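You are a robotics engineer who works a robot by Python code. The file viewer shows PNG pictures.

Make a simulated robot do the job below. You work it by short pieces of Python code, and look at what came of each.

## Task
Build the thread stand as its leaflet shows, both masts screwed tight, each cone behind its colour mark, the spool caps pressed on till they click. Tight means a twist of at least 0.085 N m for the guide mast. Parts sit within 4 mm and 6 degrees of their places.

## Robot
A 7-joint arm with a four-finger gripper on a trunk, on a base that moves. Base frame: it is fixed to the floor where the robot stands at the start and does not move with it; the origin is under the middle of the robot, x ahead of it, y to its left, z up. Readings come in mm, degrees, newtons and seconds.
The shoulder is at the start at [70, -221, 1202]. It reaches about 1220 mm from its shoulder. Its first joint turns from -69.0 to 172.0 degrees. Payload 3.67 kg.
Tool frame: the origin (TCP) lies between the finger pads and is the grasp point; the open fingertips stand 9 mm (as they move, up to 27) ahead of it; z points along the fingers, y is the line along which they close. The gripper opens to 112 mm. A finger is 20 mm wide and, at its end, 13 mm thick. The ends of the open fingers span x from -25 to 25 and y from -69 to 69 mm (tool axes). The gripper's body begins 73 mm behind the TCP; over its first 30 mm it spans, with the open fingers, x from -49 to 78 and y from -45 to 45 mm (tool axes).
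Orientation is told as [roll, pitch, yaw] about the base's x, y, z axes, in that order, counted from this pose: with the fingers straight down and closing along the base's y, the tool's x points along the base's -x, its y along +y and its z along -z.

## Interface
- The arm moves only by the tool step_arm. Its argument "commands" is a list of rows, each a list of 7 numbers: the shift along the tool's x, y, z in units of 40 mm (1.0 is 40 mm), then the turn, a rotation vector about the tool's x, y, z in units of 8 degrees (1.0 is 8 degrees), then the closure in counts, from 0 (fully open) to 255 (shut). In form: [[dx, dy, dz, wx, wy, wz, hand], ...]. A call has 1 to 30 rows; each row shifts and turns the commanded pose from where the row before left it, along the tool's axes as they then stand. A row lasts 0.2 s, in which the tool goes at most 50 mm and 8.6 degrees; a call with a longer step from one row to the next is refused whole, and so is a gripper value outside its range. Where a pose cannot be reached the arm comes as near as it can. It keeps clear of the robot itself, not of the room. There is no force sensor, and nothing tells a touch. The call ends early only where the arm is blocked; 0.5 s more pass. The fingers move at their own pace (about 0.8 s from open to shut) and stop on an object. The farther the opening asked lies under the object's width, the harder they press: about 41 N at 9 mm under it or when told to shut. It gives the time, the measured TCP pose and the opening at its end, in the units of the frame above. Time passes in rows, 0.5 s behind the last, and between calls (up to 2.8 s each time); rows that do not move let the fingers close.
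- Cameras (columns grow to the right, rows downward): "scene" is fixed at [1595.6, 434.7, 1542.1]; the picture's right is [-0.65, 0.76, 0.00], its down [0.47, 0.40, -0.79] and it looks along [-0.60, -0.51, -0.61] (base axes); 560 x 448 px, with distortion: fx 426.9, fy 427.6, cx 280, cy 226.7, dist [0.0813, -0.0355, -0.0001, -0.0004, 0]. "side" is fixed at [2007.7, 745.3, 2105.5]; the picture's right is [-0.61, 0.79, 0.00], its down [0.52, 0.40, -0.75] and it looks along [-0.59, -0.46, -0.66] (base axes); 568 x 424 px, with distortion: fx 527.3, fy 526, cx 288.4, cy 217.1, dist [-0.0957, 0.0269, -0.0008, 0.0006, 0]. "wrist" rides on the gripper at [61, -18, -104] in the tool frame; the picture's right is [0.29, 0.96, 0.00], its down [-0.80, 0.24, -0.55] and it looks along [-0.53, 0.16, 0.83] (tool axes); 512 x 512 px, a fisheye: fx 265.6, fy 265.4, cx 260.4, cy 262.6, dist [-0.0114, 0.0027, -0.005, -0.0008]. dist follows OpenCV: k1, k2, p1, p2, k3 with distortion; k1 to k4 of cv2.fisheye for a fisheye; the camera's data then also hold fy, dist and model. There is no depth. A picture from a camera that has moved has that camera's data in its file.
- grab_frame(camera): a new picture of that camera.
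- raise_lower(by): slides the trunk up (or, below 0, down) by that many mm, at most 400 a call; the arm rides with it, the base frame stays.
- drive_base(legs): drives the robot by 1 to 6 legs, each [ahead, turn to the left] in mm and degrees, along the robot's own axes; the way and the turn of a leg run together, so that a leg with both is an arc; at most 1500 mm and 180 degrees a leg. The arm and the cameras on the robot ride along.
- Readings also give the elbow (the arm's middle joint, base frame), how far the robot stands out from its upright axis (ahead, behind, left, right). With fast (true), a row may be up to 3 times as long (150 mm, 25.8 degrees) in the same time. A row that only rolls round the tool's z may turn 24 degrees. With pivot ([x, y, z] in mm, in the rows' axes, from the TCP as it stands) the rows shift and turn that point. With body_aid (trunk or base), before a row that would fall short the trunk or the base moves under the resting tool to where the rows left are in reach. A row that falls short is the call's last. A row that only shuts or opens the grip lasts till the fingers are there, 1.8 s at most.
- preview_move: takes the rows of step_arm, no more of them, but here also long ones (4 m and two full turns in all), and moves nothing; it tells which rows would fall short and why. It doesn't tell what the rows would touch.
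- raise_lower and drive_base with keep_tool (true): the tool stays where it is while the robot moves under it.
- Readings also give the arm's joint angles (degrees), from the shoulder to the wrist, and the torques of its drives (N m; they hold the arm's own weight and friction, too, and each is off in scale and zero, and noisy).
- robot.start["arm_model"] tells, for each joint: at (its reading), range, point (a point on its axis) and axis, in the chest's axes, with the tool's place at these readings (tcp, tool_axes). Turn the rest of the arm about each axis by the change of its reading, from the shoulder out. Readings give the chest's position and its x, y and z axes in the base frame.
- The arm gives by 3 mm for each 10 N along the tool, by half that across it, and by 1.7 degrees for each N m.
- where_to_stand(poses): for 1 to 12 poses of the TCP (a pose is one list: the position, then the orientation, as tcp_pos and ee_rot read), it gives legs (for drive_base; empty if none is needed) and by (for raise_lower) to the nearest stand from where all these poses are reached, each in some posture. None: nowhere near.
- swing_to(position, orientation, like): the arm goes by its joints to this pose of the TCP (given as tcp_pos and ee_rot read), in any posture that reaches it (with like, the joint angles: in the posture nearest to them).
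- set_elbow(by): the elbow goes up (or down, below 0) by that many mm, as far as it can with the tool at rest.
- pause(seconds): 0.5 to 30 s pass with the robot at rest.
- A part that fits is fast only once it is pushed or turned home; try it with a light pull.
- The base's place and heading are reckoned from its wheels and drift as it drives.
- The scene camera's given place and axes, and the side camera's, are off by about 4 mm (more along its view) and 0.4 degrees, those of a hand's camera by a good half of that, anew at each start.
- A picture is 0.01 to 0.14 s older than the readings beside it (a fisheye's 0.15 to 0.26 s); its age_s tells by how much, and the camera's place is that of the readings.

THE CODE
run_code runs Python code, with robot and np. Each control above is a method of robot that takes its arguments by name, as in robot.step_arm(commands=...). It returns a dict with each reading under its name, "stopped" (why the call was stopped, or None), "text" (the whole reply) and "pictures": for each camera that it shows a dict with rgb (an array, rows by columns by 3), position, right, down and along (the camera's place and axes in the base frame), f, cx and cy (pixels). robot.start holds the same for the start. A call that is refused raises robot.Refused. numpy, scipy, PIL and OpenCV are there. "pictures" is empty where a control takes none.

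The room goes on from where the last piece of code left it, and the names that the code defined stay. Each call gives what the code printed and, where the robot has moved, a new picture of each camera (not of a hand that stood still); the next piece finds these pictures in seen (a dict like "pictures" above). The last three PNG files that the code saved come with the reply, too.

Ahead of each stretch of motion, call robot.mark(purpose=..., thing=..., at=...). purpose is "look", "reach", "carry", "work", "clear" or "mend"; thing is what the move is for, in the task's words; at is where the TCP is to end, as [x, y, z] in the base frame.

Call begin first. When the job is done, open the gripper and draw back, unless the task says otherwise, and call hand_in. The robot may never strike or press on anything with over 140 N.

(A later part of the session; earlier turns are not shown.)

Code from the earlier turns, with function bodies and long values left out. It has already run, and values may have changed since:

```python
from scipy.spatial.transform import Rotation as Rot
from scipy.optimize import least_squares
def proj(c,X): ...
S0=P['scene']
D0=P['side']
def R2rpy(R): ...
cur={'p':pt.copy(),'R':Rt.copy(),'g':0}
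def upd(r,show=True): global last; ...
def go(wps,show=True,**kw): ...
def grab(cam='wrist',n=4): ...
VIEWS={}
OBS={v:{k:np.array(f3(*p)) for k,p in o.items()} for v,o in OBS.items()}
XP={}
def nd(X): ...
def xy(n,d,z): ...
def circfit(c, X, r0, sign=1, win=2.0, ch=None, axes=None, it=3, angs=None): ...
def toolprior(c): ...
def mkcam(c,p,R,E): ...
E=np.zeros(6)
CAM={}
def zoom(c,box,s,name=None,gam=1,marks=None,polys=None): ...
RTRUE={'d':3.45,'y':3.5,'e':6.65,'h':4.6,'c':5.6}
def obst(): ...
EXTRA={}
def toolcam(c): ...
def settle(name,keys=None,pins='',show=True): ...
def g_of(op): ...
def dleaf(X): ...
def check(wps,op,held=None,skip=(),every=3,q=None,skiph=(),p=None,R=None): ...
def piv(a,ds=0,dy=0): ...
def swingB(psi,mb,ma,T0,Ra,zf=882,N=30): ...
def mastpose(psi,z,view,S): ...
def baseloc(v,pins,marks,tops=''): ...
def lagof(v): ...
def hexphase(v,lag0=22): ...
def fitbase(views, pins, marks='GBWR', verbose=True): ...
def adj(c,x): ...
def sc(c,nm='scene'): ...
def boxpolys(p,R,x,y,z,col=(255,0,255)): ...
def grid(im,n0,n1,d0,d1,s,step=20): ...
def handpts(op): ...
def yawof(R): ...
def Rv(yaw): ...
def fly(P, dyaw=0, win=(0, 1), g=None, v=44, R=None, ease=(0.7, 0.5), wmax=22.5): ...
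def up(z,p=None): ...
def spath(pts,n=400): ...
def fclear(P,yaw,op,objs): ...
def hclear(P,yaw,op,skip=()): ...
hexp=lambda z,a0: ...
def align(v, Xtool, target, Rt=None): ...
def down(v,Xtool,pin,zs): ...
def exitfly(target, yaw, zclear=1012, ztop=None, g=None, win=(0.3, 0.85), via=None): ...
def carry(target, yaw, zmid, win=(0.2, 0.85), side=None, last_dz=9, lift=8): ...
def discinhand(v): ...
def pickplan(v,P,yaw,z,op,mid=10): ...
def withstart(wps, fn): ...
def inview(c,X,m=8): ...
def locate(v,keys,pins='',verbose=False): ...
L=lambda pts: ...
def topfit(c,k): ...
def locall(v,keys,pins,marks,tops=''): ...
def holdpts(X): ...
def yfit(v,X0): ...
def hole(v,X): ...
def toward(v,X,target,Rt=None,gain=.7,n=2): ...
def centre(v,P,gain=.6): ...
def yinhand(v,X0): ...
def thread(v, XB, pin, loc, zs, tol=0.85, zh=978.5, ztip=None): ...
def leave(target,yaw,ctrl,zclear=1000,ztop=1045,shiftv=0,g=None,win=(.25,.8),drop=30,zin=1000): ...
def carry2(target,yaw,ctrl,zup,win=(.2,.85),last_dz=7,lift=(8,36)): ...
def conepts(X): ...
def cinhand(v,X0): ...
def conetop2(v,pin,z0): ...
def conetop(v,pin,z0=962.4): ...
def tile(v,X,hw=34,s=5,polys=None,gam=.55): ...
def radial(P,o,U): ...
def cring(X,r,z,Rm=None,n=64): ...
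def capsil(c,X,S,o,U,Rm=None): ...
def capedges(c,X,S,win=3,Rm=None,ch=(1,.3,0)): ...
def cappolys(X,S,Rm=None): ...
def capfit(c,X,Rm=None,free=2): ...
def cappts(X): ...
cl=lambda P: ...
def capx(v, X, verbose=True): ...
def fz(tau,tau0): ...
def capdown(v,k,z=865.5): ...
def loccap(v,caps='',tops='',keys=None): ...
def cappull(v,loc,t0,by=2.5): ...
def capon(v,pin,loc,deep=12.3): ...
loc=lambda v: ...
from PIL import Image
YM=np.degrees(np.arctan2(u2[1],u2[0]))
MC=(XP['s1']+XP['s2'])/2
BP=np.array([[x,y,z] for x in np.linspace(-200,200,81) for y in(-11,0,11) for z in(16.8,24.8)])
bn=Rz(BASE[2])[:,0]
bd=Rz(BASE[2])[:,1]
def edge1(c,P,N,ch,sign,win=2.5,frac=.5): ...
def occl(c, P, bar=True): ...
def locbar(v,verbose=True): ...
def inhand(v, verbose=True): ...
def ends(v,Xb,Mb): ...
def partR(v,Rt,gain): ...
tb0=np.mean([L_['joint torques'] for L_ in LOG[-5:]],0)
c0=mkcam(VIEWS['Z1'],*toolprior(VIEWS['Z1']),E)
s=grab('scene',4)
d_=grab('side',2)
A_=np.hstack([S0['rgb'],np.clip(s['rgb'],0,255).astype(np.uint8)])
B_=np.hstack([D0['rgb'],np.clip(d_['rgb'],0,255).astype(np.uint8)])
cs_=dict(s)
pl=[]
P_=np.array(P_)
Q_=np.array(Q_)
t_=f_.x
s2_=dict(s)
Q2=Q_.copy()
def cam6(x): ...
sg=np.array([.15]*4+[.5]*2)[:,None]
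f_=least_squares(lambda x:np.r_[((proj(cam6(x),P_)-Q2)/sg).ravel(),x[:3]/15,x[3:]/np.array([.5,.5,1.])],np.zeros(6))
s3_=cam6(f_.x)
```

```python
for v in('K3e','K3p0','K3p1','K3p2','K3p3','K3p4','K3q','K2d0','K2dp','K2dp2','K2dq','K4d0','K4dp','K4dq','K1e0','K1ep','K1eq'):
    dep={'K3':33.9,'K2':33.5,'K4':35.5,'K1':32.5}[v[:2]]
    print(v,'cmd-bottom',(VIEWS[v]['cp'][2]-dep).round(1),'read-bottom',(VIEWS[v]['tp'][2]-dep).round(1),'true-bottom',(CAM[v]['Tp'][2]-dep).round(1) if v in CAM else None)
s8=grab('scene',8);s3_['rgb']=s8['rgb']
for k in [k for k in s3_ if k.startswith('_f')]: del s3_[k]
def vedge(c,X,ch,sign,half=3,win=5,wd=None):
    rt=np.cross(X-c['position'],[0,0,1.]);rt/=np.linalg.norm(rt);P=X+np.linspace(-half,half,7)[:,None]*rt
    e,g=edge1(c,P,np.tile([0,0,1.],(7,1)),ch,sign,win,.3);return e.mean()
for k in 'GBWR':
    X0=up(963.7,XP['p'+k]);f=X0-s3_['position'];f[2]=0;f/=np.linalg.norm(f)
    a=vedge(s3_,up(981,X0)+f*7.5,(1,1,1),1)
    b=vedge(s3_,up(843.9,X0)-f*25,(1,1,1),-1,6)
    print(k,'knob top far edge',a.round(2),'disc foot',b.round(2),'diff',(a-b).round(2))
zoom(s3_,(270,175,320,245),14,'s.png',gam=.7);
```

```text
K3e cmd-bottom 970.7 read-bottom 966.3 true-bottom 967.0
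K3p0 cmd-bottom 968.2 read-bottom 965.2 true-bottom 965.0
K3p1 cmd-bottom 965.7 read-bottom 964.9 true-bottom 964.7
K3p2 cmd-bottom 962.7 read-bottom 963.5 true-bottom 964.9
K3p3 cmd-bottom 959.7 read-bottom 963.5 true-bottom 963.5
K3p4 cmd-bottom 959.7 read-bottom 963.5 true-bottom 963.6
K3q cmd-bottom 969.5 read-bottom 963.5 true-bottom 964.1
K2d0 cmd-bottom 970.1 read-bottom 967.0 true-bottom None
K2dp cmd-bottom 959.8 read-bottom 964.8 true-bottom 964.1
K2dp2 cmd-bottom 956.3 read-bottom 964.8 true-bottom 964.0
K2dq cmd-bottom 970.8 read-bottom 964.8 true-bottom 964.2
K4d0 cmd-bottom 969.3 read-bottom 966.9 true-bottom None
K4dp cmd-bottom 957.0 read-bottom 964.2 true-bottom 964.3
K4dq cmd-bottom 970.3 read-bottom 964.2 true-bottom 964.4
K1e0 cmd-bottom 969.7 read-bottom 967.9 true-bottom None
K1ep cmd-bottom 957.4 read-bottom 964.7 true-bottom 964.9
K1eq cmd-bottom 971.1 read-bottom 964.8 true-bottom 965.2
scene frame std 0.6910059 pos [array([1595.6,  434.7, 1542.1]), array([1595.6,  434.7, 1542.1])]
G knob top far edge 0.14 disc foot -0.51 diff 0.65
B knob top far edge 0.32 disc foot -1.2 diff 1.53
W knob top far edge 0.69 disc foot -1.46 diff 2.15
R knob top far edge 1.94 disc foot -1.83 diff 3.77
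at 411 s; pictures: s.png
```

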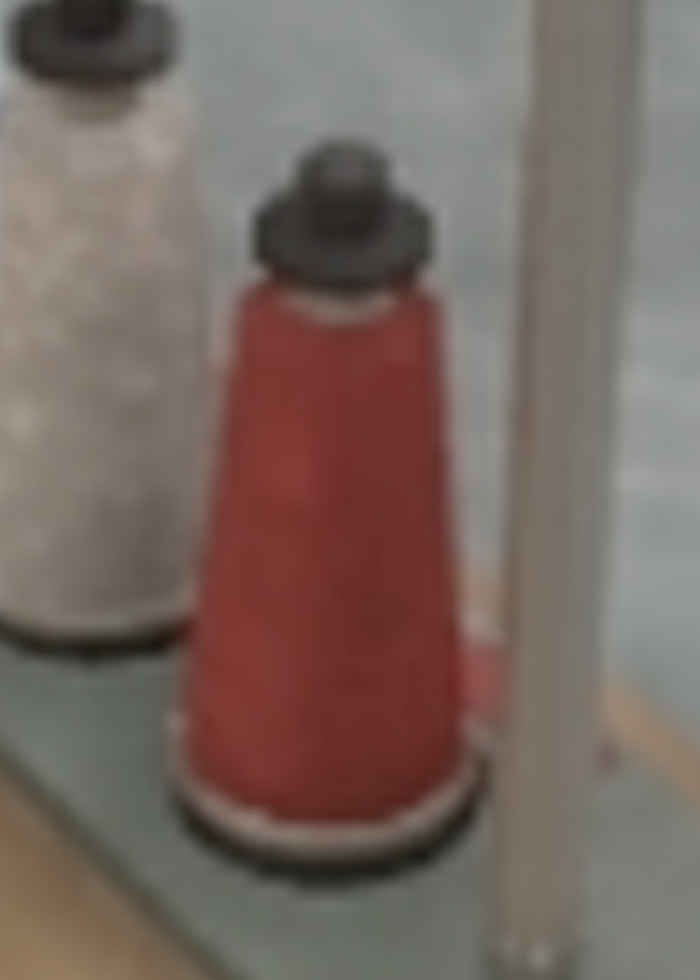

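```python
# pixel-grid noise of a straight edge in the scene picture
t=np.arange(-170,175,2.);P=up(1073.3,MC)-bn*11+t[:,None]*bd
e,g=edge1(s3_,P,np.tile([0,0,1.],(len(t),1)),(1,1,1),-1,6,.3);ok=g>np.median(g)*.6
r_=e-np.polyval(np.polyfit(t[ok],e[ok],2),t);print('bar edge resid mm',r_[ok].std().round(2),r_[ok][40:100].round(1))
d8=grab('side',8)
Pd=np.array([up(1073.3,MC)+bd*x_ for x_ in(-120,-40,40,120)])
print(proj(d8,Pd).round(1))
a=zoom(d8,(228,125,318,250),8,gam=.8);Image.fromarray(a).save('s.png')
pl=[]
for k in 'GBWR':
    for r,z,col in((15.9,964.3,(255,0,255)),(15.9,967.5,(255,0,255)),(7.7,981.6,(0,255,255))): pl.append((cring(up(z,XP['p'+k]),r,0),col))
a=zoom(c0,(205,165,285,290),8,gam=.7,polys=pl);b=zoom(c0,(205,165,285,290),8,gam=.7);Image.fromarray(np.hstack([a,b])).save('w.png')
```

```text
bar edge resid mm 0.29 [ 0.3  0.2 -0.2 -0.2 -0.1 -0.2 -0.2 -0.1 -0.1 -0.1  0.1  0.3  0.3 -0.2  0.1 -0.2 -0.3 -0.2 -0.3 -0.4 -0.2  0.  -0.   0.   0.1  0.2  0.3  0.4 -0.3 -0.7 -0.4
 -0.1 -0.1 -0.2 -0.   0.2  0.2  0.2  0.4  0.4  0.3  0.4  0.  -0.1 -0.2 -0.4 -0.4 -0.5 -0.4 -0.3 -0.2 -0.   0.3  0.5  0.4 -0.1  0.2  0.3 -0.1 -0.1]
side frame std 0.69086254 pos [array([2007.7,  745.3, 2105.5]), array([2007.7,  745.3, 2105.5])]
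[[248.5 141.7]
 [261.1 152. ]
 [274.4 162.8]
 [288.5 174.3]]
at 411 s; pictures: s.png, w.png
```

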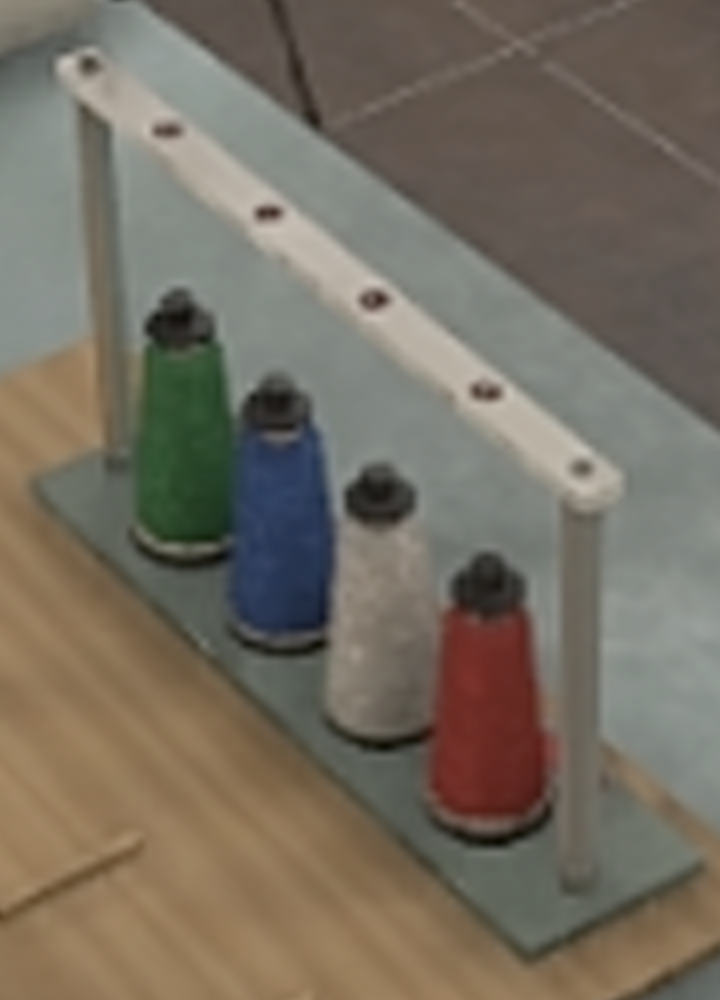

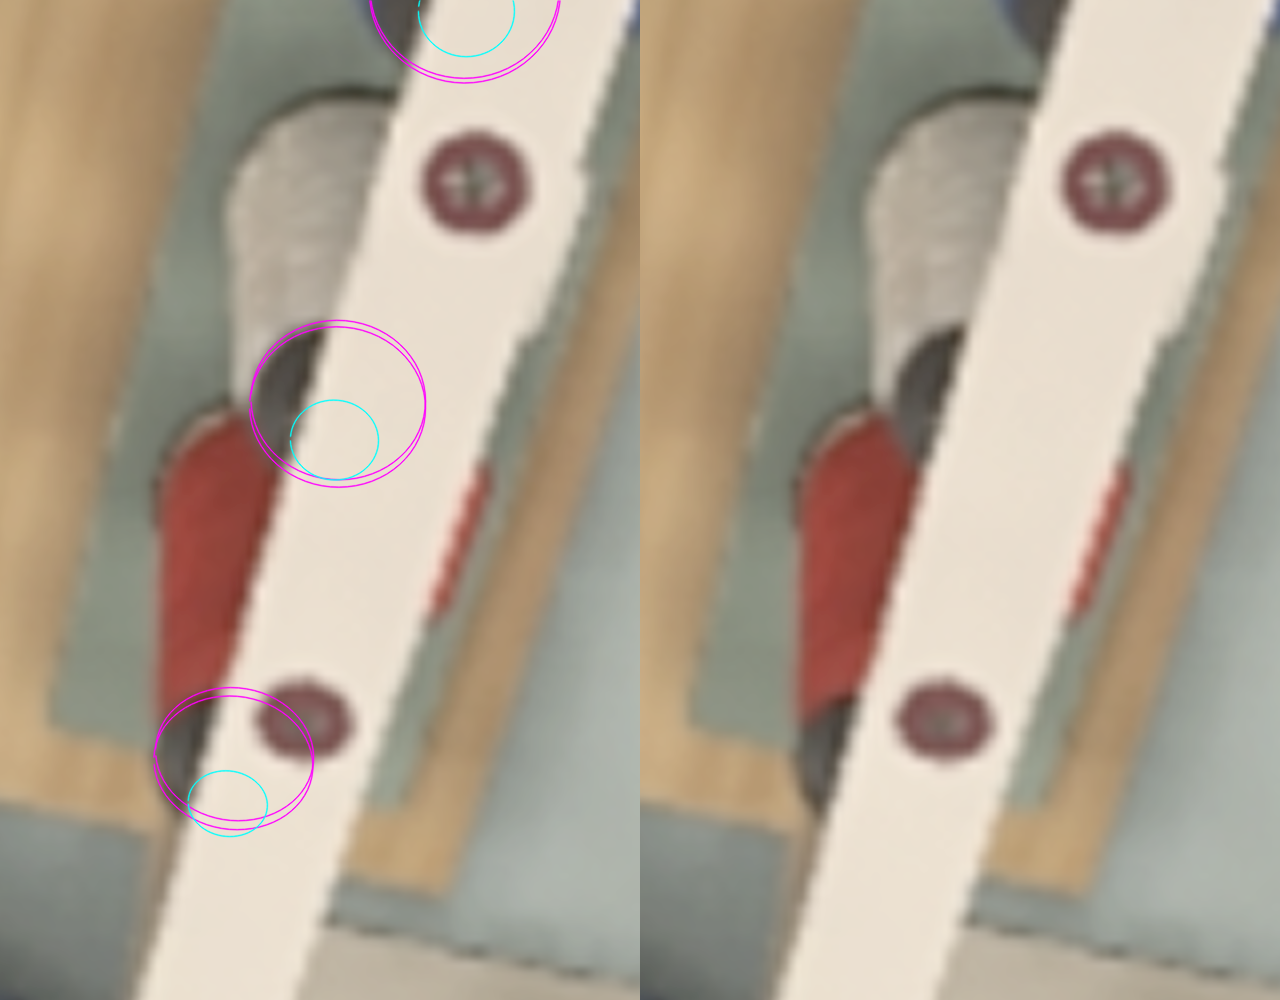

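```python
def sil(c,X,angs):
    a=np.radians(angs);U=np.c_[np.cos(a),np.sin(a),0*a];z=np.where(U@(c['position']-X)>15.9,0,3.2);return X+15.95*U+z[:,None]*[0,0,1.],U
def barocc(c,P,m=12.8):
    ok=np.ones(len(P),bool)
    for z in(1065.3,1073.3):
        Q=c['position']+(P-c['position'])*((z-c['position'][2])/(P[:,2]-c['position'][2]))[:,None];ok&=np.abs((Q-MC)@bn-.3)>m
    return ok
for k,ch in(('G',(.2,1,0)),('B',(0,.2,1)),('W',(1,0,0)),('R',(1,0,0))):
    X=up(964.3,XP['p'+k]);an=np.arange(-120,90,6.);P,U=sil(c0,X,an);ok=barocc(c0,P)&barocc(c0,P+1.5*U)
    e,g=edge1(c0,P[ok],U[ok],ch,1,3);s_=least_squares(lambda p:(U[ok][:,:2]@p-e),[0,0],loss='cauchy',f_scale=.3)
    print(k,an[ok][[0,-1]],e.round(1),'shift n,d',nd(np.r_[s_.x,0])[:2].round(2).tolist(),'view tan',((X-c0['position'])@bd/(c0['position'][2]-X[2])).round(2))
# side camera
def camfit(s0,P,Q,sg):
    def cam(x):
        d={k:v_ for k,v_ in s0.items() if not k.startswith('_f')};M=Rot.from_rotvec(np.radians(x[3:])).as_matrix();c_=up(950,MC)
        d['position']=c_+M@(s0['position']-c_)+x[:3]
        for k in('right','down','along'): d[k]=M@s0[k]
        return d
    f=least_squares(lambda x:np.r_[((proj(cam(x),P)-Q)/sg).ravel(),x[:3]/15,x[3:]/np.array([.5,.5,1.])],np.zeros(6));print(f.x.round(2),(proj(cam(f.x),P)-Q).round(1).tolist());return cam(f.x)
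Qd=(np.array([(167,130),(268,212),(374,298),(486,390),(531,950),(33,484)])+.5)/8-.5+[228,125]
d3=camfit(d8,P_,Qd,np.array([.2]*4+[.6]*2)[:,None])
for k in 'GBWR':
    X0=up(963.7,XP['p'+k]);X,e=capfit(d3,X0,free=2);dq=proj(d3,X)[0]-proj(d3,X0)[0];vz=proj(d3,X0+[0,0,1])[0]-proj(d3,X0)[0]
    f=X0-d3['position'];f[2]=0;f/=np.linalg.norm(f)
    print(k,'height off (side)',round(float(dq@vz/(vz@vz)),1),'knob edge',vedge(d3,up(981,X0)+f*7.5,(1,1,1),1,win=7).round(2))
```

```text
G [-72.  42.] [ 0.3 -0.9 -0.6 -0.6 -0.7 -0.3 -0.1 -0.6 -0.4 -0.4 -0.5 -0.3 -0.3 -0.2 -0.3 -0.4 -0.3 -0.3 -0.2 -0.3] shift n,d [-0.45, 0.16] view tan -0.02
B [-78.  42.] [ 0.2 -0.4 -0.3 -0.  -0.2 -0.2 -0.3 -0.3 -0.3 -0.5 -0.5 -0.4  0.7 -0.1  0.4  0.7  0.5  0.4  0.3  0.   0. ] shift n,d [-0.09, 0.33] view tan 0.2
W [-78.  42.] [-0.1 -0.5 -0.7 -0.5 -0.4 -0.4 -0.2 -0.3 -0.6 -0.4 -0.4 -0.6 -0.8 -1.1 -1.2 -1.  -0.4 -0.5 -0.2 -0.2  1.1] shift n,d [-0.53, 0.02] view tan 0.43
R [-78.  42.] [ 0.6 -0.6 -0.6 -0.5 -0.6 -0.9 -1.  -0.2  0.3 -0.1 -0.4 -0.   0.5  0.4  0.1 -0.   0.2  0.7  1.1  1.2  1.6] shift n,d [0.11, 0.99] view tan 0.65
[ 0.3 -1.1 -4.2 -0.4 -0.4  0.1] [[0.1, 0.1], [-0.0, 0.0], [-0.0, 0.0], [0.0, -0.1], [-0.3, 0.2], [-0.5, -0.5]]
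G height off (side) 1.2 knob edge 1.7
B height off (side) 1.6 knob edge 0.48
W height off (side) 0.3 knob edge -0.62
R height off (side) 1.9 knob edge 1.14
at 411 s; pictures: none, as the robot has not moved
```

```python
OFF=xy(-1,-.5,-3.2)-xy(0,0,0)
LK=xy(962,0,1108)
p0_=cur['p'].copy();t_=LK-OFF
Wl=[dict(p=np.r_[p0_[:2]+(t_[:2]-p0_[:2])*a_,p0_[2]+(t_[2]-p0_[2])*b_],n=1) for a_,b_ in((.22,.14),(.58,.44),(.88,.76),(1,.95),(1,1))]
for i,x_ in enumerate(np.arange(-190,191,10.)): EXTRA['bar%d'%i]=(*(MC+bd*x_)[:2],12,1073.5)
check(Wl,111,every=1)
robot.mark(purpose='look',thing='spool cap',at=[float(x) for x in LK])
go(Wl);settle('Z2')
c2_=mkcam(VIEWS['Z2'],*toolprior(VIEWS['Z2']),E);CAM['Z2']=c2_
pl=[]
for k in 'GBWR':
    for r,z,col in((15.9,964.3,(255,0,255)),(7.7,981.6,(0,255,255))): pl.append((cring(up(z,XP['p'+k]),r,0),col))
q=proj(c2_,[up(970,XP['p'+k]) for k in 'GBWR']);print(q)
box=(int(q[:,0].min()-30),int(q[:,1].min()-25),int(q[:,0].max()+30),int(q[:,1].max()+25))
Image.fromarray(np.hstack([zoom(c2_,box,5,gam=.7,polys=pl),zoom(c2_,box,5,gam=.7)])).save('w.png')
```

```text
0 [ 926.  -31. 1209.] [ 0.  0. 74.] step 21 0.0 q [158.  40.  30. 115. -48. -71. -33.] hand (126, 'bar18') held (999, '') arm (247, 'bar13') elbow z 1567.0
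1 [ 943.  -17. 1175.] [ 0.  0. 74.] step 41 0.0 q [154.  38.  30. 114. -50. -67. -32.] hand (90, 'bar19') held (999, '') arm (214, 'bar15') elbow z 1562.0
2 [ 957.   -4. 1139.] [ 0.  0. 74.] step 41 0.0 q [150.  37.  30. 113. -51. -64. -32.] hand (53, 'bar21') held (999, '') arm (180, 'bar16') elbow z 1553.0
3 [ 963.    0. 1117.] [ 0.  0. 74.] step 23 0.0 q [148.  36.  29. 113. -52. -62. -31.] hand (31, 'bar14') held (999, '') arm (160, 'bar18') elbow z 1547.0
4 [ 963.    0. 1111.] [ 0.  0. 74.] step 6 0.0 q [147.  36.  29. 113. -52. -61. -31.] hand (26, 'bar22') held (999, '') arm (154, 'bar18') elbow z 1546.0
min joint margin 12 hand (26, 'bar22') held (999, '') arm (154, 'bar18') leaflet 252.0
t 412.1 tcp [931.8, -241.0, 1107.3] rot [0.3, 0.0, 73.7] open 111.4 stop None 
  q [146.8, 36.2, 29.1, 113.7, -52.9, -61.0, -30.5] tau [33.3, -12.44, 14.37, -8.71, 0.09, -0.02, 0.08] chest [267.5, 0.2, 1201.2]
  err [-0.4  0.4 -3.9] [ 0.  0. -0.] rows 5
t 412.6 tcp [931.9, -241.2, 1107.3] rot [0.3, 0.0, 73.7] open 111.4 stop None 
  q [146.9, 36.2, 29.1, 113.7, -52.9, -60.9, -30.5] tau [33.36, -13.02, 13.12, -8.57, 0.05, -0.05, -0.05] chest [267.6, 0.0, 1201.2]
Z2 cam in tool [  60.3  -17.5 -104.1] [0.06, -0.07, -0.14]
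[[359.1  86.6]
 [329.3 165. ]
 [299.7 237.9]
 [275.  295.6]]
at 413 s; pictures: scene, wrist, side, w.png
```

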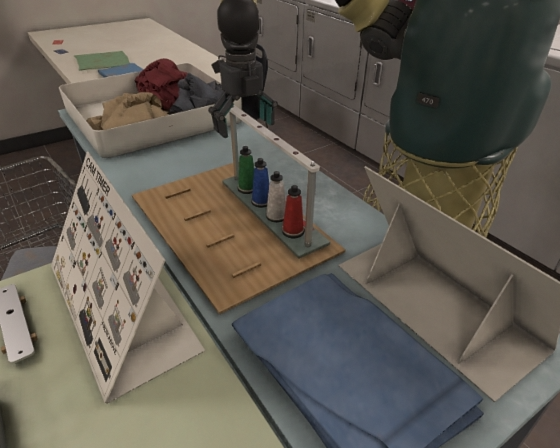

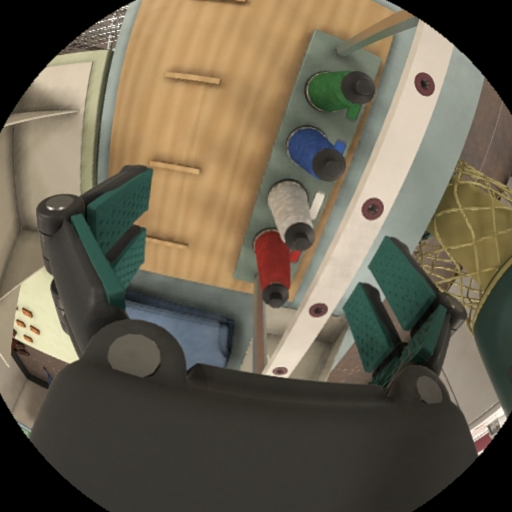

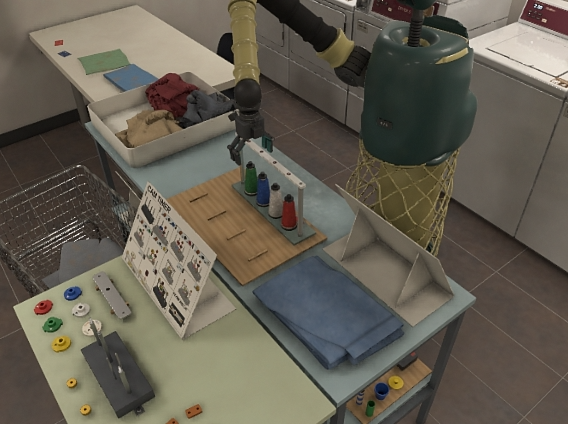

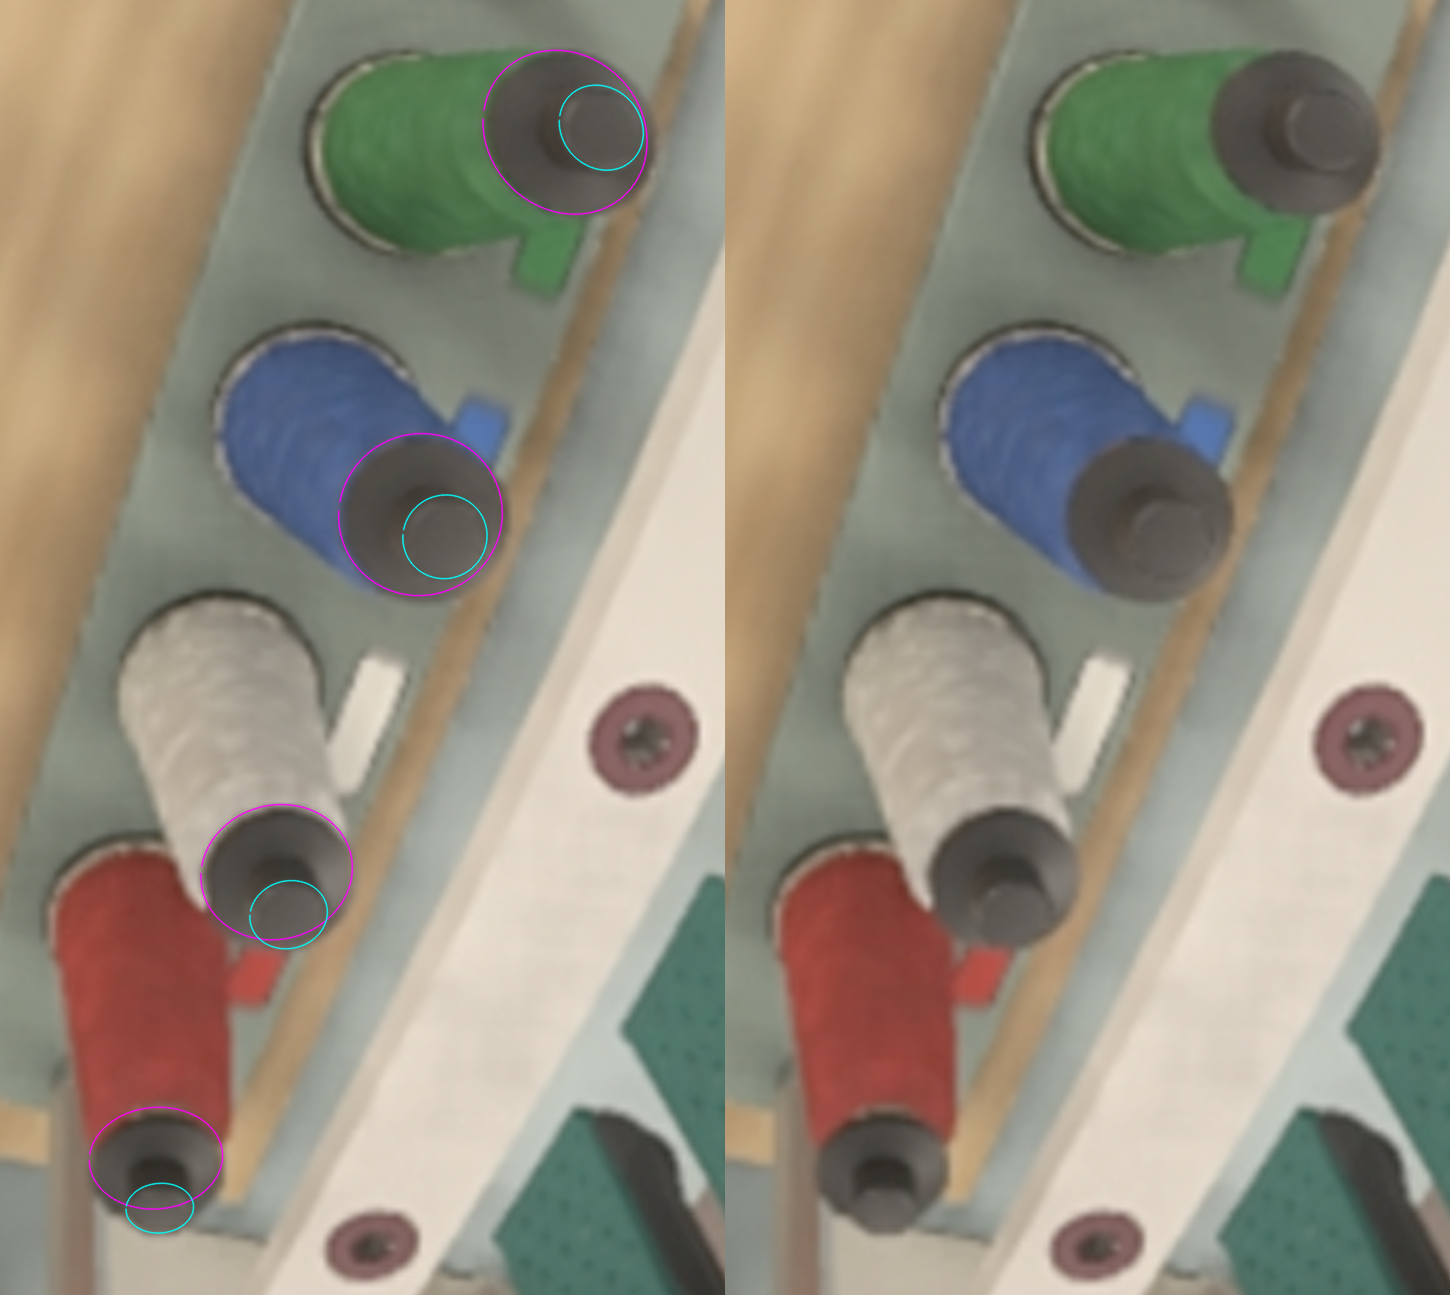

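```python
v='Z2';OBS[v]={}
for k in 'GBWR':
    X0=up(964.3,XP['p'+k]);X,e=capfit(c2_,X0,free=2);print(k,'shift n,d',nd(X-X0)[:2].round(2).tolist(),'e',round(e,2),'tan n,d',(nd(X0-c2_['position'])[:2]/(c2_['position'][2]-X0[2])).round(2).tolist())
    OBS[v]['k'+k]=proj(c2_,X)[0];XP['k'+k]=X0
Qe=[]
for x_ in(-120,-40,40,120):
    X0=up(1073.3,MC)+bd*x_;X,r,e=circfit(c2_,X0,RTRUE['e'],1,2.5,None,it=3);Qe.append(proj(c2_,X)[0]);print('eyelet',x_,nd(X-X0)[:2].round(2).tolist(),round(r,2))
p0,R0_=toolprior(VIEWS[v])
def cam(x): return mkcam(VIEWS[v],p0+x[:3],Rot.from_rotvec(np.radians(x[3:6])).as_matrix()@R0_,E)
def res(x):
    cc=cam(x);r=[x[:3]/.8,x[3:6]/.08]
    r.append((proj(cc,[XP['k'+k]+[0,0,x[6]*(k=='R')] for k in 'GBWR'])-np.array([OBS[v]['k'+k] for k in 'GBWR'])).ravel()/.1)
    return np.concatenate(r)
f=least_squares(res,np.zeros(7));print('pose',f.x[:6].round(2),'R cap higher by',f.x[6].round(2),'+-',np.sqrt(np.linalg.inv(f.jac.T@f.jac)[6,6]).round(2),'res px',(f.fun[6:]*.1).round(2))
zoom(c2_,(255,215,325,315),12,'w.png',gam=.6);
```

```text
G shift n,d [-0.49, 0.21] e 0.08 tan n,d [-0.32, -0.2]
B shift n,d [-0.59, 0.47] e 0.09 tan n,d [-0.31, 0.13]
W shift n,d [-0.49, 0.58] e 0.09 tan n,d [-0.3, 0.46]
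R shift n,d [-0.91, 1.63] e 0.14 tan n,d [-0.29, 0.8]
eyelet -120 [-0.65, 0.8] 6.94
eyelet -40 [-0.41, 1.04] 6.96
eyelet 40 [-0.19, 1.33] 6.91
eyelet 120 [0.18, 1.34] 6.9
pose [ 0.2 -0.5 -0.5  0.  -0.  -0. ] R cap higher by 1.09 +- 0.3 res px [ 0.   0.  -0.  -0.1  0.1  0.  -0.   0. ]
at 413 s; pictures: w.png
```

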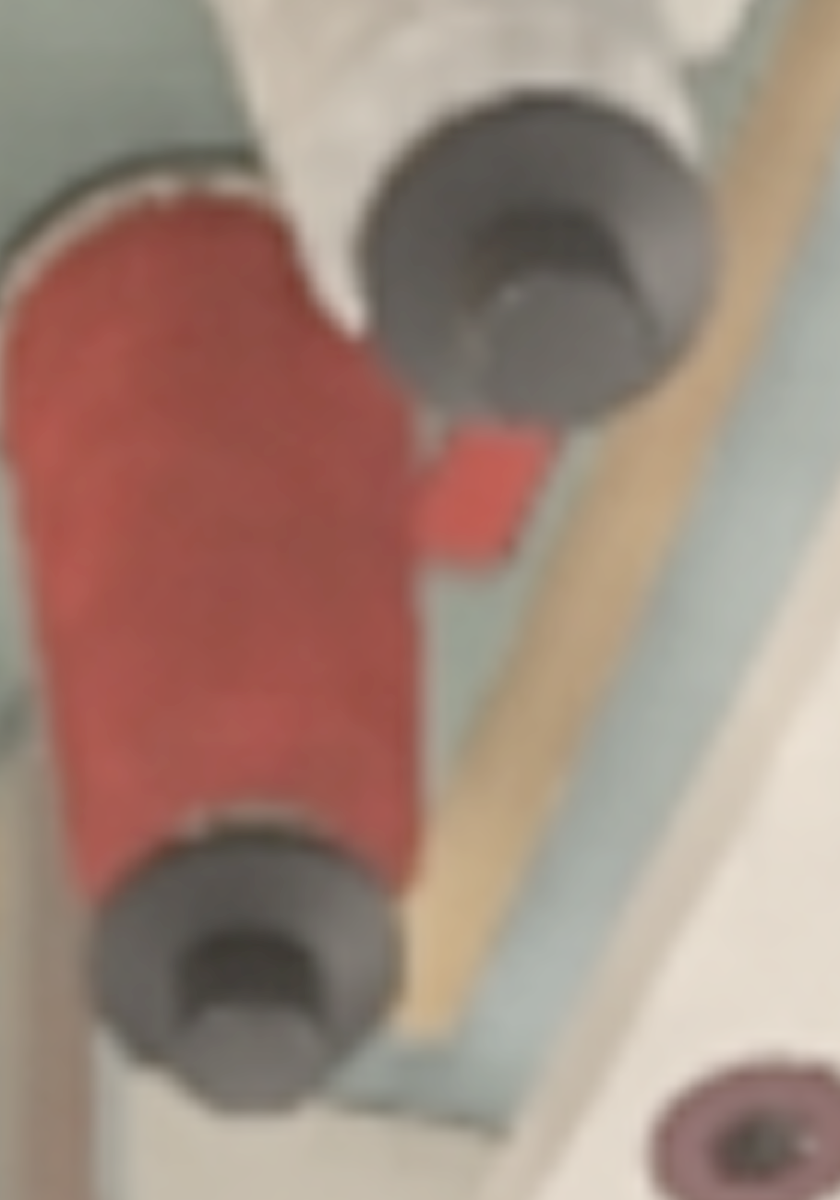

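```python
OFF=xy(-1,-.3,-3.6)-xy(0,0,0)
BM=up(1073.3,MC)+xy(.3,.5,0)-xy(0,0,0)
t_=up(1104,BM)-OFF;p0_=cur['p'].copy()
Wm=[dict(p=np.r_[p0_[:2]+(t_[:2]-p0_[:2])*a_,p0_[2]+b_],R=Rv(YM),n=1,g=g_of(38)) for a_,b_ in((.25,3),(.65,4),(.92,2),(1,t_[2]-p0_[2]))]
check(Wm,38,every=1);check(Wm,80,every=0)
robot.mark(purpose='mend',thing='guide bar',at=[float(x) for x in up(1089.8,BM)])
go(Wm);settle('Y1')
def bartool(v,z0,xs=(120.,40,-40),verbose=True):
    tc=toolcam(VIEWS[v]);xs=np.array(xs);Q=[];sh=np.zeros(3)
    for x_ in xs:
        X=np.array([x_,0,z0])
        for win in(3.5,2.4,1.5): X,r,e=circfit(tc,X,RTRUE['e'],1,win,None,it=2)
        Q.append(proj(tc,X)[0])
        if verbose: print('   eyelet',X.round(2).tolist(),round(r,2),round(e,2))
    Q=np.array(Q);L=np.c_[xs,0*xs,0*xs]
    f=lambda p:p[:3]+L@Rot.from_rotvec(np.radians([0,p[3],p[4]])).as_matrix().T
    s=least_squares(lambda p:np.r_[(proj(tc,f(p))-Q).ravel()/.2,(p[2]-z0)/2,p[3]/.3],[0,0,z0,0,0]);p=s.x
    print('  bar in tool',p.round(2).tolist(),'res',(s.fun[:-2]*.2).round(2).tolist());return p[:3],Rot.from_rotvec(np.radians([0,p[3],p[4]])).as_matrix()
Xy,My=bartool('Y1',last['tcp_pos'][2]-1073.6)
```

```text
0 [ 949.    4. 1114.] [ 0.  0. 74.] step 15 0.3 q [148.  36.  29. 115. -53. -61. -30.] hand (11, 'bar21') held (999, '') arm (155, 'bar19') elbow z 1550.0
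1 [ 927.    9. 1115.] [ 0.  0. 74.] step 23 0.0 q [150.  36.  29. 118. -53. -60. -28.] hand (12, 'bar22') held (999, '') arm (153, 'bar18') elbow z 1557.0
2 [ 911.   12. 1113.] [ 0.  0. 74.] step 16 0.0 q [150.  36.  29. 120. -53. -59. -26.] hand (10, 'bar21') held (999, '') arm (151, 'bar17') elbow z 1561.0
3 [ 907.   13. 1108.] [ 0.  0. 74.] step 7 0.0 q [150.  36.  29. 121. -53. -59. -25.] hand (8, 'bar21') held (999, '') arm (146, 'bar21') elbow z 1561.0
min joint margin 20 hand (8, 'bar21') held (999, '') arm (146, 'bar21') leaflet 232.0
min joint margin 20 hand (18, 'bar22') held (999, '') arm (146, 'bar21') leaflet 232.0
t 413.8 tcp [880.3, -213.9, 1104.6] rot [0.0, 0.3, 73.6] open 38.0 stop None 
  q [149.9, 35.7, 29.1, 121.1, -53.9, -58.3, -24.6] tau [28.93, -12.22, 14.12, -8.46, 0.26, -0.08, -0.08] chest [268.7, -0.6, 1202.3]
  err [-0.9  1.  -3. ] [-0.3  0.1 -0.3] rows 4
t 414.3 tcp [879.7, -215.1, 1103.3] rot [0.0, 0.1, 73.7] open 38.0 stop None 
  q [150.0, 35.8, 29.1, 121.2, -53.9, -58.3, -24.6] tau [31.13, -13.18, 12.84, -8.88, 0.14, -0.19, -0.03] chest [268.5, -1.1, 1202.2]
Y1 cam in tool [  61.3  -18.2 -103.8] [0.01, -0.02, -0.1]
   eyelet [119.66, -0.4, 29.7] 6.85 0.03
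   eyelet [40.21, -0.38, 29.7] 6.84 0.04
   eyelet [-39.47, -0.4, 29.7] 6.89 0.06
  bar in tool [0.08, -0.3, 30.37, -0.1, 0.01] res [0.02, -0.01, -0.03, 0.02, 0.02, -0.01]
at 414 s; pictures: scene, wrist, side
```

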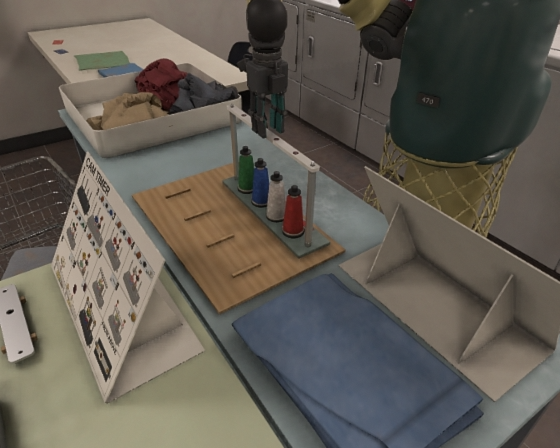

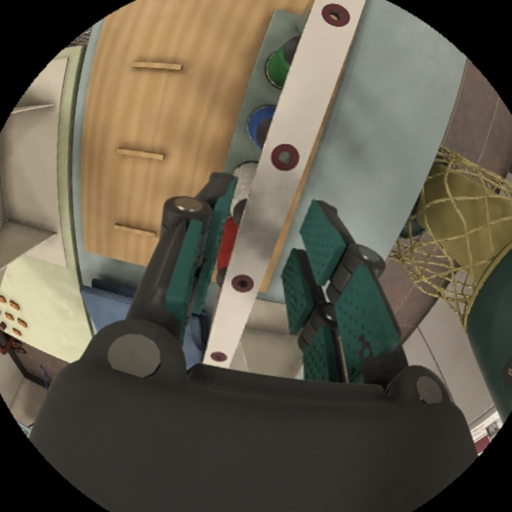

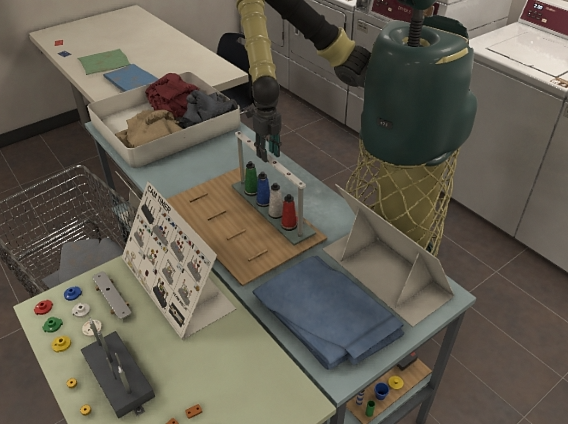

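```python
p=cur['p'].copy()
go([dict(p=p-[0,0,8.5],n=1),dict(p=p-[0,0,13.8],n=1),dict(g=g_of(14)),dict(n=1),dict(p=p-[0,0,11.3],n=1),dict(p=p-[0,0,9.3],n=1)])
settle('Y2');c=locbar('Y2');Xb,Mb=inhand('Y2');ends('Y2',Xb,Mb);print('F',fz(last['joint torques'],tb0))
```

```text
t 416.2 tcp [880.7, -215.5, 1095.1] rot [0.1, 0.1, 73.8] open 21.8 stop None 
  q [149.4, 35.5, 28.6, 121.3, -54.3, -57.4, -24.6] tau [30.73, -13.26, 13.93, -9.55, 0.18, 0.01, 0.12] chest [267.9, -1.3, 1201.7]
  err [-0.5 -0.6 -3.2] [-0.1  0.1 -0.1] rows 6
t 416.7 tcp [880.6, -215.4, 1095.1] rot [0.1, 0.1, 73.8] open 21.8 stop None 
  q [149.4, 35.5, 28.6, 121.3, -54.2, -57.4, -24.6] tau [30.88, -14.06, 13.55, -9.07, 0.22, 0.03, 0.07] chest [267.8, -1.3, 1201.7]
Y2 cam in tool [  61.1  -18.  -104. ] [0.01, -0.04, -0.11]
Y2 true [ 906.    12.9 1094.6] [0.1, 0.08, 73.82] dpose [-0.36, 0.45, -0.55, 0.02, 0.04, -0.02] sd [0.22, 0.24, 0.63, 0.08, 0.07, 0.07] true-cmd [-0.9 -0.5 -3.7] 
   {'capG': (22.0, 0.1, 0.46), 'capB': (22.0, -0.09, 0.21), 'far': (39.0, 0.07, 0.11), 'end': (7.0, -0.03, 0.09)}
   eyelet [118.91, -0.01, 16.5] 6.93 0.04
   eyelet [39.13, -0.09, 16.5] 6.86 0.03
   eyelet [-40.81, -0.28, 16.5] 6.92 0.08
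  bar in tool [-0.91, -0.16, 16.67, -0.07, 0.1] res [0.04, 0.0, -0.08, -0.01, 0.05, 0.01]
  hole s1 off n,d [0.0, 1.24] bottom z 1070.11
  hole s2 off n,d [1.02, 1.21] bottom z 1070.07
F 0.02625081435175825
at 417 s; pictures: scene, wrist, side
```

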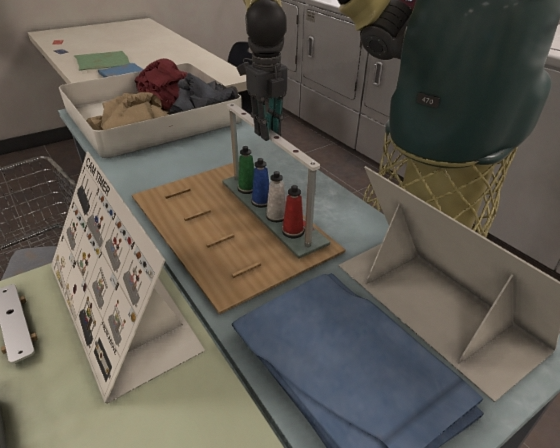

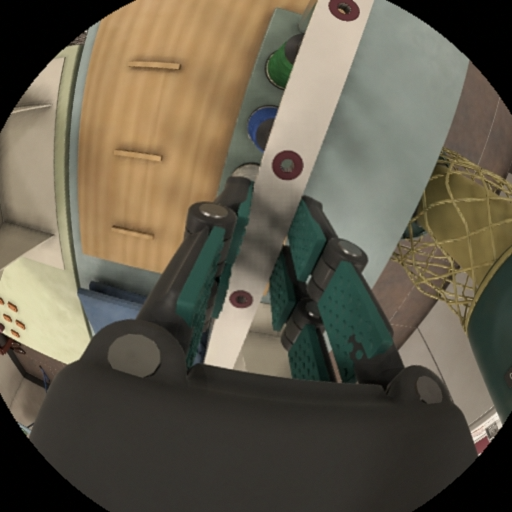

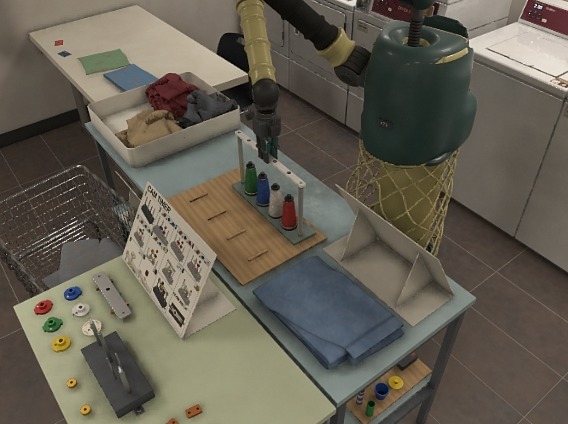

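```python
for k in [k for k in EXTRA if k.startswith('bar')]: del EXTRA[k]
OFF=xy(-.3,-.8,-3.6)-xy(0,0,0)
BR=xy(1056,-8,864.3);p=cur['p'].copy();t_=BR-OFF
W=[dict(p=p+[0,0,z],n=1) for z in(5,12,21)];a=W[-1]['p']
W+=fly([a,up(1142,a),xy(975,0,1150),xy(1040,-6,1085),up(960,t_),up(t_[2]+26,t_)],0,(.2,.8),ease=(.6,.6),wmax=8.3,v=42)
W+=[dict(p=up(t_[2]+9,t_),n=1),dict(p=up(t_[2]+2.5,t_),n=1),dict(p=t_,n=1)]
check(W,20,BP,every=1)
```

```text
0 [ 907.   13. 1103.] [ 0.  0. 74.] step 5 0.0 q [150.  36.  29. 121. -54. -58. -25.] hand (92, 'capW') held (-6, 'mastB') arm (202, 'mastB') elbow z 1560.0
1 [ 907.   13. 1110.] [ 0.  0. 74.] step 7 0.0 q [150.  36.  29. 121. -53. -59. -25.] hand (99, 'capW') held (1, 'mastB') arm (207, 'mastB') elbow z 1562.0
2 [ 907.   13. 1119.] [ 0.  0. 74.] step 9 0.0 q [151.  36.  30. 120. -53. -60. -26.] hand (108, 'capW') held (10, 'mastB') arm (214, 'mastB') elbow z 1564.0
3 [ 924.   10. 1132.] [ 0.  0. 74.] step 21 0.0 q [151.  36.  30. 118. -52. -62. -28.] hand (120, 'capB') held (22, 'mastA') arm (223, 'mastA') elbow z 1562.0
4 [ 961.    4. 1122.] [ 0.  0. 74.] step 39 0.0 q [148.  36.  30. 114. -52. -62. -31.] hand (113, 'capB') held (37, 'mastB') arm (218, 'mastA') elbow z 1550.0
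5 [ 991.    0. 1098.] [ 0.  0. 74.] step 39 0.0 q [144.  36.  29. 110. -53. -61. -33.] hand (102, 'capB') held (64, 'mastA') arm (205, 'mastA') elbow z 1535.0
6 [1014.   -3. 1066.] [ 0.  0. 74.] step 39 0.0 q [141.  35.  29. 108. -54. -59. -34.] hand (95, 'capB') held (87, 'mastA') arm (191, 'mastA') elbow z 1518.0
7 [1031.   -5. 1031.] [ 0.  0. 74.] step 39 0.0 q [137.  34.  28. 106. -56. -57. -34.] hand (90, 'coneB') held (102, 'coneG') arm (179, 'mastA') elbow z 1501.0
8 [1043.   -6.  994.] [ 0.  0. 74.] step 39 0.0 q [134.  34.  28. 104. -57. -54. -34.] hand (94, 'coneB') held (106, 'coneG') arm (168, 'capB') elbow z 1482.0
9 [1051.   -7.  956.] [ 0.  0. 74.] step 39 0.0 q [130.  33.  27. 103. -58. -51. -34.] hand (94, 'coneB') held (114, 'coneG') arm (144, 'capB') elbow z 1463.0
10 [1056.   -7.  917.] [ 0.  0. 74.] step 39 0.0 q [127.  32.  27. 102. -60. -48. -34.] hand (87, 'coneB') held (118, 'coneB') arm (122, 'capB') elbow z 1444.0
11 [1056.   -7.  894.] [ 0.  0. 74.] step 23 0.0 q [125.  32.  26. 101. -61. -47. -33.] hand (85, 'coneB') held (119, 'coneG') arm (109, 'coneB') elbow z 1432.0
12 [1056.   -7.  877.] [ 0.  0. 74.] step 17 0.0 q [123.  32.  26. 101. -61. -45. -33.] hand (85, 'coneB') held (119, 'coneG') arm (100, 'coneB') elbow z 1423.0
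13 [1056.   -7.  870.] [ 0.  0. 74.] step 6 0.0 q [123.  31.  26. 101. -62. -45. -33.] hand (85, 'coneB') held (119, 'coneG') arm (96, 'coneB') elbow z 1420.0
14 [1056.   -7.  868.] [ 0.  0. 74.] step 2 0.0 q [123.  31.  26. 101. -62. -45. -33.] hand (85, 'coneB') held (119, 'coneG') arm (95, 'coneB') elbow z 1418.0
min joint margin 19 hand (85, 'coneB') held (-6, 'mastB') arm (95, 'coneB') leaflet 231.0
at 417 s; pictures: none, as the robot has not moved
```

```python
robot.mark(purpose='mend',thing='guide bar',at=[float(x) for x in BR])
go(W);settle('Y3')
c3=mkcam(VIEWS['Y3'],*toolprior(VIEWS['Y3']),E);CAM['Y3']=c3;print(nd(c3['Tp']),R2rpy(c3['TR']))
Xb3,Mb3=inhand('Y3');print(nd(hole('Y3',Xb3)))
```

```text
t 420.1 tcp [1020.7, -271.6, 865.4] rot [0.0, -0.1, 73.6] open 21.8 stop None 
  q [122.8, 31.1, 25.3, 100.9, -61.3, -44.2, -32.7] tau [44.16, -9.93, 12.01, -5.68, 0.2, 0.08, -0.12] chest [267.1, -0.8, 1201.1]
  err [ 0.1  0.7 -2.5] [ 0.1 -0.  -0.3] rows 15
t 420.6 tcp [1020.4, -271.6, 865.6] rot [0.0, -0.1, 73.6] open 21.8 stop None 
  q [122.8, 31.1, 25.3, 100.9, -61.3, -44.2, -32.7] tau [43.18, -7.47, 13.54, -5.79, 0.24, -0.07, -0.12] chest [266.9, -0.9, 1201.1]
Y3 cam in tool [  61.1  -18.2 -101.9] [0.14, 0.13, -0.17]
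[1055.8   -6.8  864.5] [-0.  -0.  73.7]
   eyelet [118.91, -0.0, 16.5] 6.92 0.04
   eyelet [39.12, -0.09, 16.5] 6.87 0.04
   eyelet [-40.82, -0.27, 16.5] 6.92 0.08
  bar in tool [-0.92, -0.16, 16.67, -0.07, 0.11] res [0.04, -0.0, -0.07, -0.01, 0.04, 0.01]
[1056.    -5.9  847.8]
at 421 s; pictures: scene, wrist, side
```

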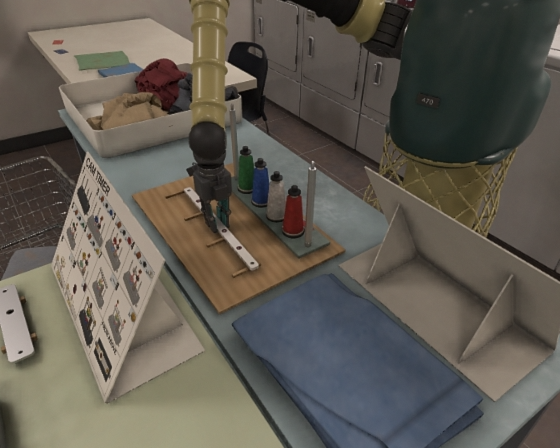

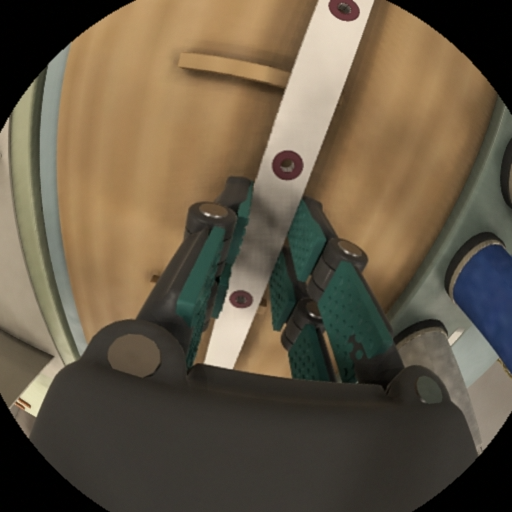

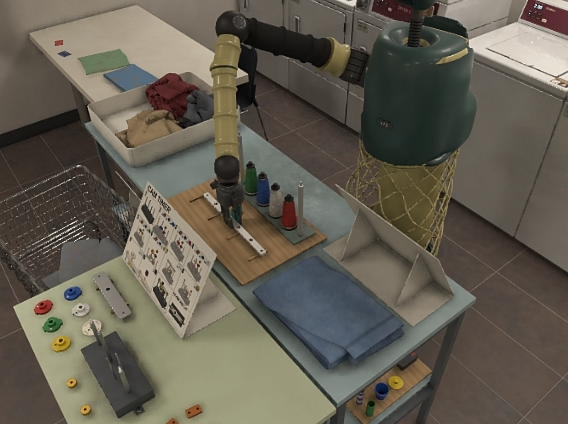

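```python
for k,x_ in zip(['e1','e2','e3','e4','h1','h2'],(120,40,-40,-120,185,-185)): XP[k]=up(847.4,hole('Y3',Xb3+Mb3@[x_,0,0]))
OFF=xy(-.5,-.5,-3.2)-xy(0,0,0)
TR_=up(1014,XP['pR']);p=cur['p'].copy();t_=TR_-OFF
W=[dict(p=p+[0,0,z],n=1) for z in(12,40)];a=W[-1]['p']
W+=fly([a,up(985,a),xy(1010,55,1040),xy(945,120,1045),up(t_[2]+7,t_)],74-yawof(cur['R']),(.2,.8),ease=(1,.5),wmax=8.3,v=42)
W[3]['g']=g_of(23)
for w in W[3:]: w['g']=g_of(23)
W+=[dict(p=t_,n=1)]
EXTRA['capR']=(*XP['pR'][:2],8,982.7)
check(W,30,every=1)
robot.mark(purpose='mend',thing='spool cap',at=[float(x) for x in up(998,XP['pR'])])
go([dict(g=g_of(34))]+W);settle('Y4');c=loc('Y4')
print('cap in tool',c['TR'].T@(up(965.4,XP['pR'])-c['Tp']))
zoom(c,(215,175,315,285),6,'w.png',gam=.6,polys=[(cring(up(z,XP['pR']),r,0),col) for r,z,col in((15.9,965.4,(255,0,255)),(7.7,982.7,(0,255,255)))]);
```

```text
0 [1056.   -7.  880.] [ 0.  0. 74.] step 12 0.0 q [124.  31.  26. 101. -61. -45. -33.] hand (85, 'coneB') held (999, '') arm (101, 'coneB') elbow z 1426.0
1 [1056.   -7.  908.] [ 0.  0. 74.] step 28 0.0 q [126.  32.  26. 102. -60. -47. -34.] hand (86, 'coneB') held (999, '') arm (117, 'capB') elbow z 1440.0
2 [1051.   -0.  948.] [ 0.  0. 74.] step 41 0.0 q [129.  32.  27. 103. -58. -50. -34.] hand (88, 'coneB') held (999, '') arm (139, 'capB') elbow z 1461.0
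3 [1036.   18.  983.] [ 0.  0. 74.] step 42 0.0 q [132.  31.  28. 104. -56. -52. -33.] hand (81, 'coneW') held (999, '') arm (155, 'capW') elbow z 1483.0
4 [1015.   42. 1008.] [ 0.  0. 74.] step 42 0.0 q [135.  30.  30. 107. -55. -53. -30.] hand (61, 'coneW') held (999, '') arm (145, 'mastB') elbow z 1502.0
5 [ 989.   70. 1025.] [ 0.  0. 74.] step 42 0.0 q [136.  28.  31. 109. -54. -53. -27.] hand (46, 'coneW') held (999, '') arm (123, 'mastB') elbow z 1518.0
6 [ 959.   98. 1034.] [ 0.  0. 74.] step 42 0.0 q [138.  26.  33. 112. -53. -52. -23.] hand (26, 'capR') held (999, '') arm (101, 'mastB') elbow z 1532.0
7 [ 927.  124. 1031.] [ 0.  0. 74.] step 42 0.0 q [138.  23.  34. 114. -53. -50. -19.] hand (19, 'capR') held (999, '') arm (79, 'mastB') elbow z 1544.0
8 [ 909.  133. 1024.] [ 0.  0. 74.] step 21 0.0 q [138.  22.  34. 116. -53. -49. -17.] hand (13, 'capR') held (999, '') arm (68, 'mastB') elbow z 1547.0
9 [ 909.  133. 1017.] [ 0.  0. 74.] step 7 0.0 q [138.  22.  34. 116. -54. -48. -17.] hand (8, 'capR') held (999, '') arm (61, 'mastB') elbow z 1545.0
min joint margin 28 hand (8, 'capR') held (999, '') arm (61, 'mastB') leaflet 101.0
t 423.4 tcp [913.1, -101.7, 1013.9] rot [0.0, -0.1, 73.6] open 22.4 stop None 
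  q [137.8, 21.9, 33.3, 116.8, -54.5, -47.4, -16.0] tau [36.15, -3.27, 13.8, -8.02, 0.21, -0.21, -0.06] chest [268.7, -1.7, 1202.7]
  err [-0.6 -2.  -3.3] [ 0.1 -0.  -0.4] rows 11
t 423.9 tcp [913.0, -101.5, 1014.2] rot [0.0, -0.2, 73.6] open 22.4 stop None 
  q [137.8, 22.0, 33.3, 116.7, -54.4, -47.4, -16.1] tau [36.63, -4.94, 12.03, -7.2, 0.13, -0.03, 0.01] chest [268.4, -1.7, 1202.7]
Y4 cam in tool [  61.9  -18.2 -103. ] [0.07, 0.07, -0.23]
Y4 true [ 908.8  131.7 1014.2] [-0.05, -0.22, 73.74] dpose [-0.03, 1.28, 0.48, 0.04, -0.02, 0.03] sd [0.38, 0.4, 0.52, 0.1, 0.09, 0.08] true-cmd [-0.6 -1.3 -3. ] 
   {'e3': (0.0, -0.0), 'e4': (-0.0, 0.0), 'h2': (0.0, 0.1)}
Y4 true [ 908.8  131.4 1014.3] [-0.04, -0.27, 73.79] dpose [-0.14, 0.99, 0.59, 0.09, -0.02, 0.08] sd [0.21, 0.18, 0.44, 0.08, 0.09, 0.06] true-cmd [-0.6 -1.6 -2.9] 
   {'e3': (0.0, 0.0), 'e4': (-0.0, 0.1), 'h2': (-0.0, 0.1), 'kW': (0.0, -0.1)}
cap in tool [-0.9 -0.1 48.9]
at 424 s; pictures: scene, wrist, side, w.png
```

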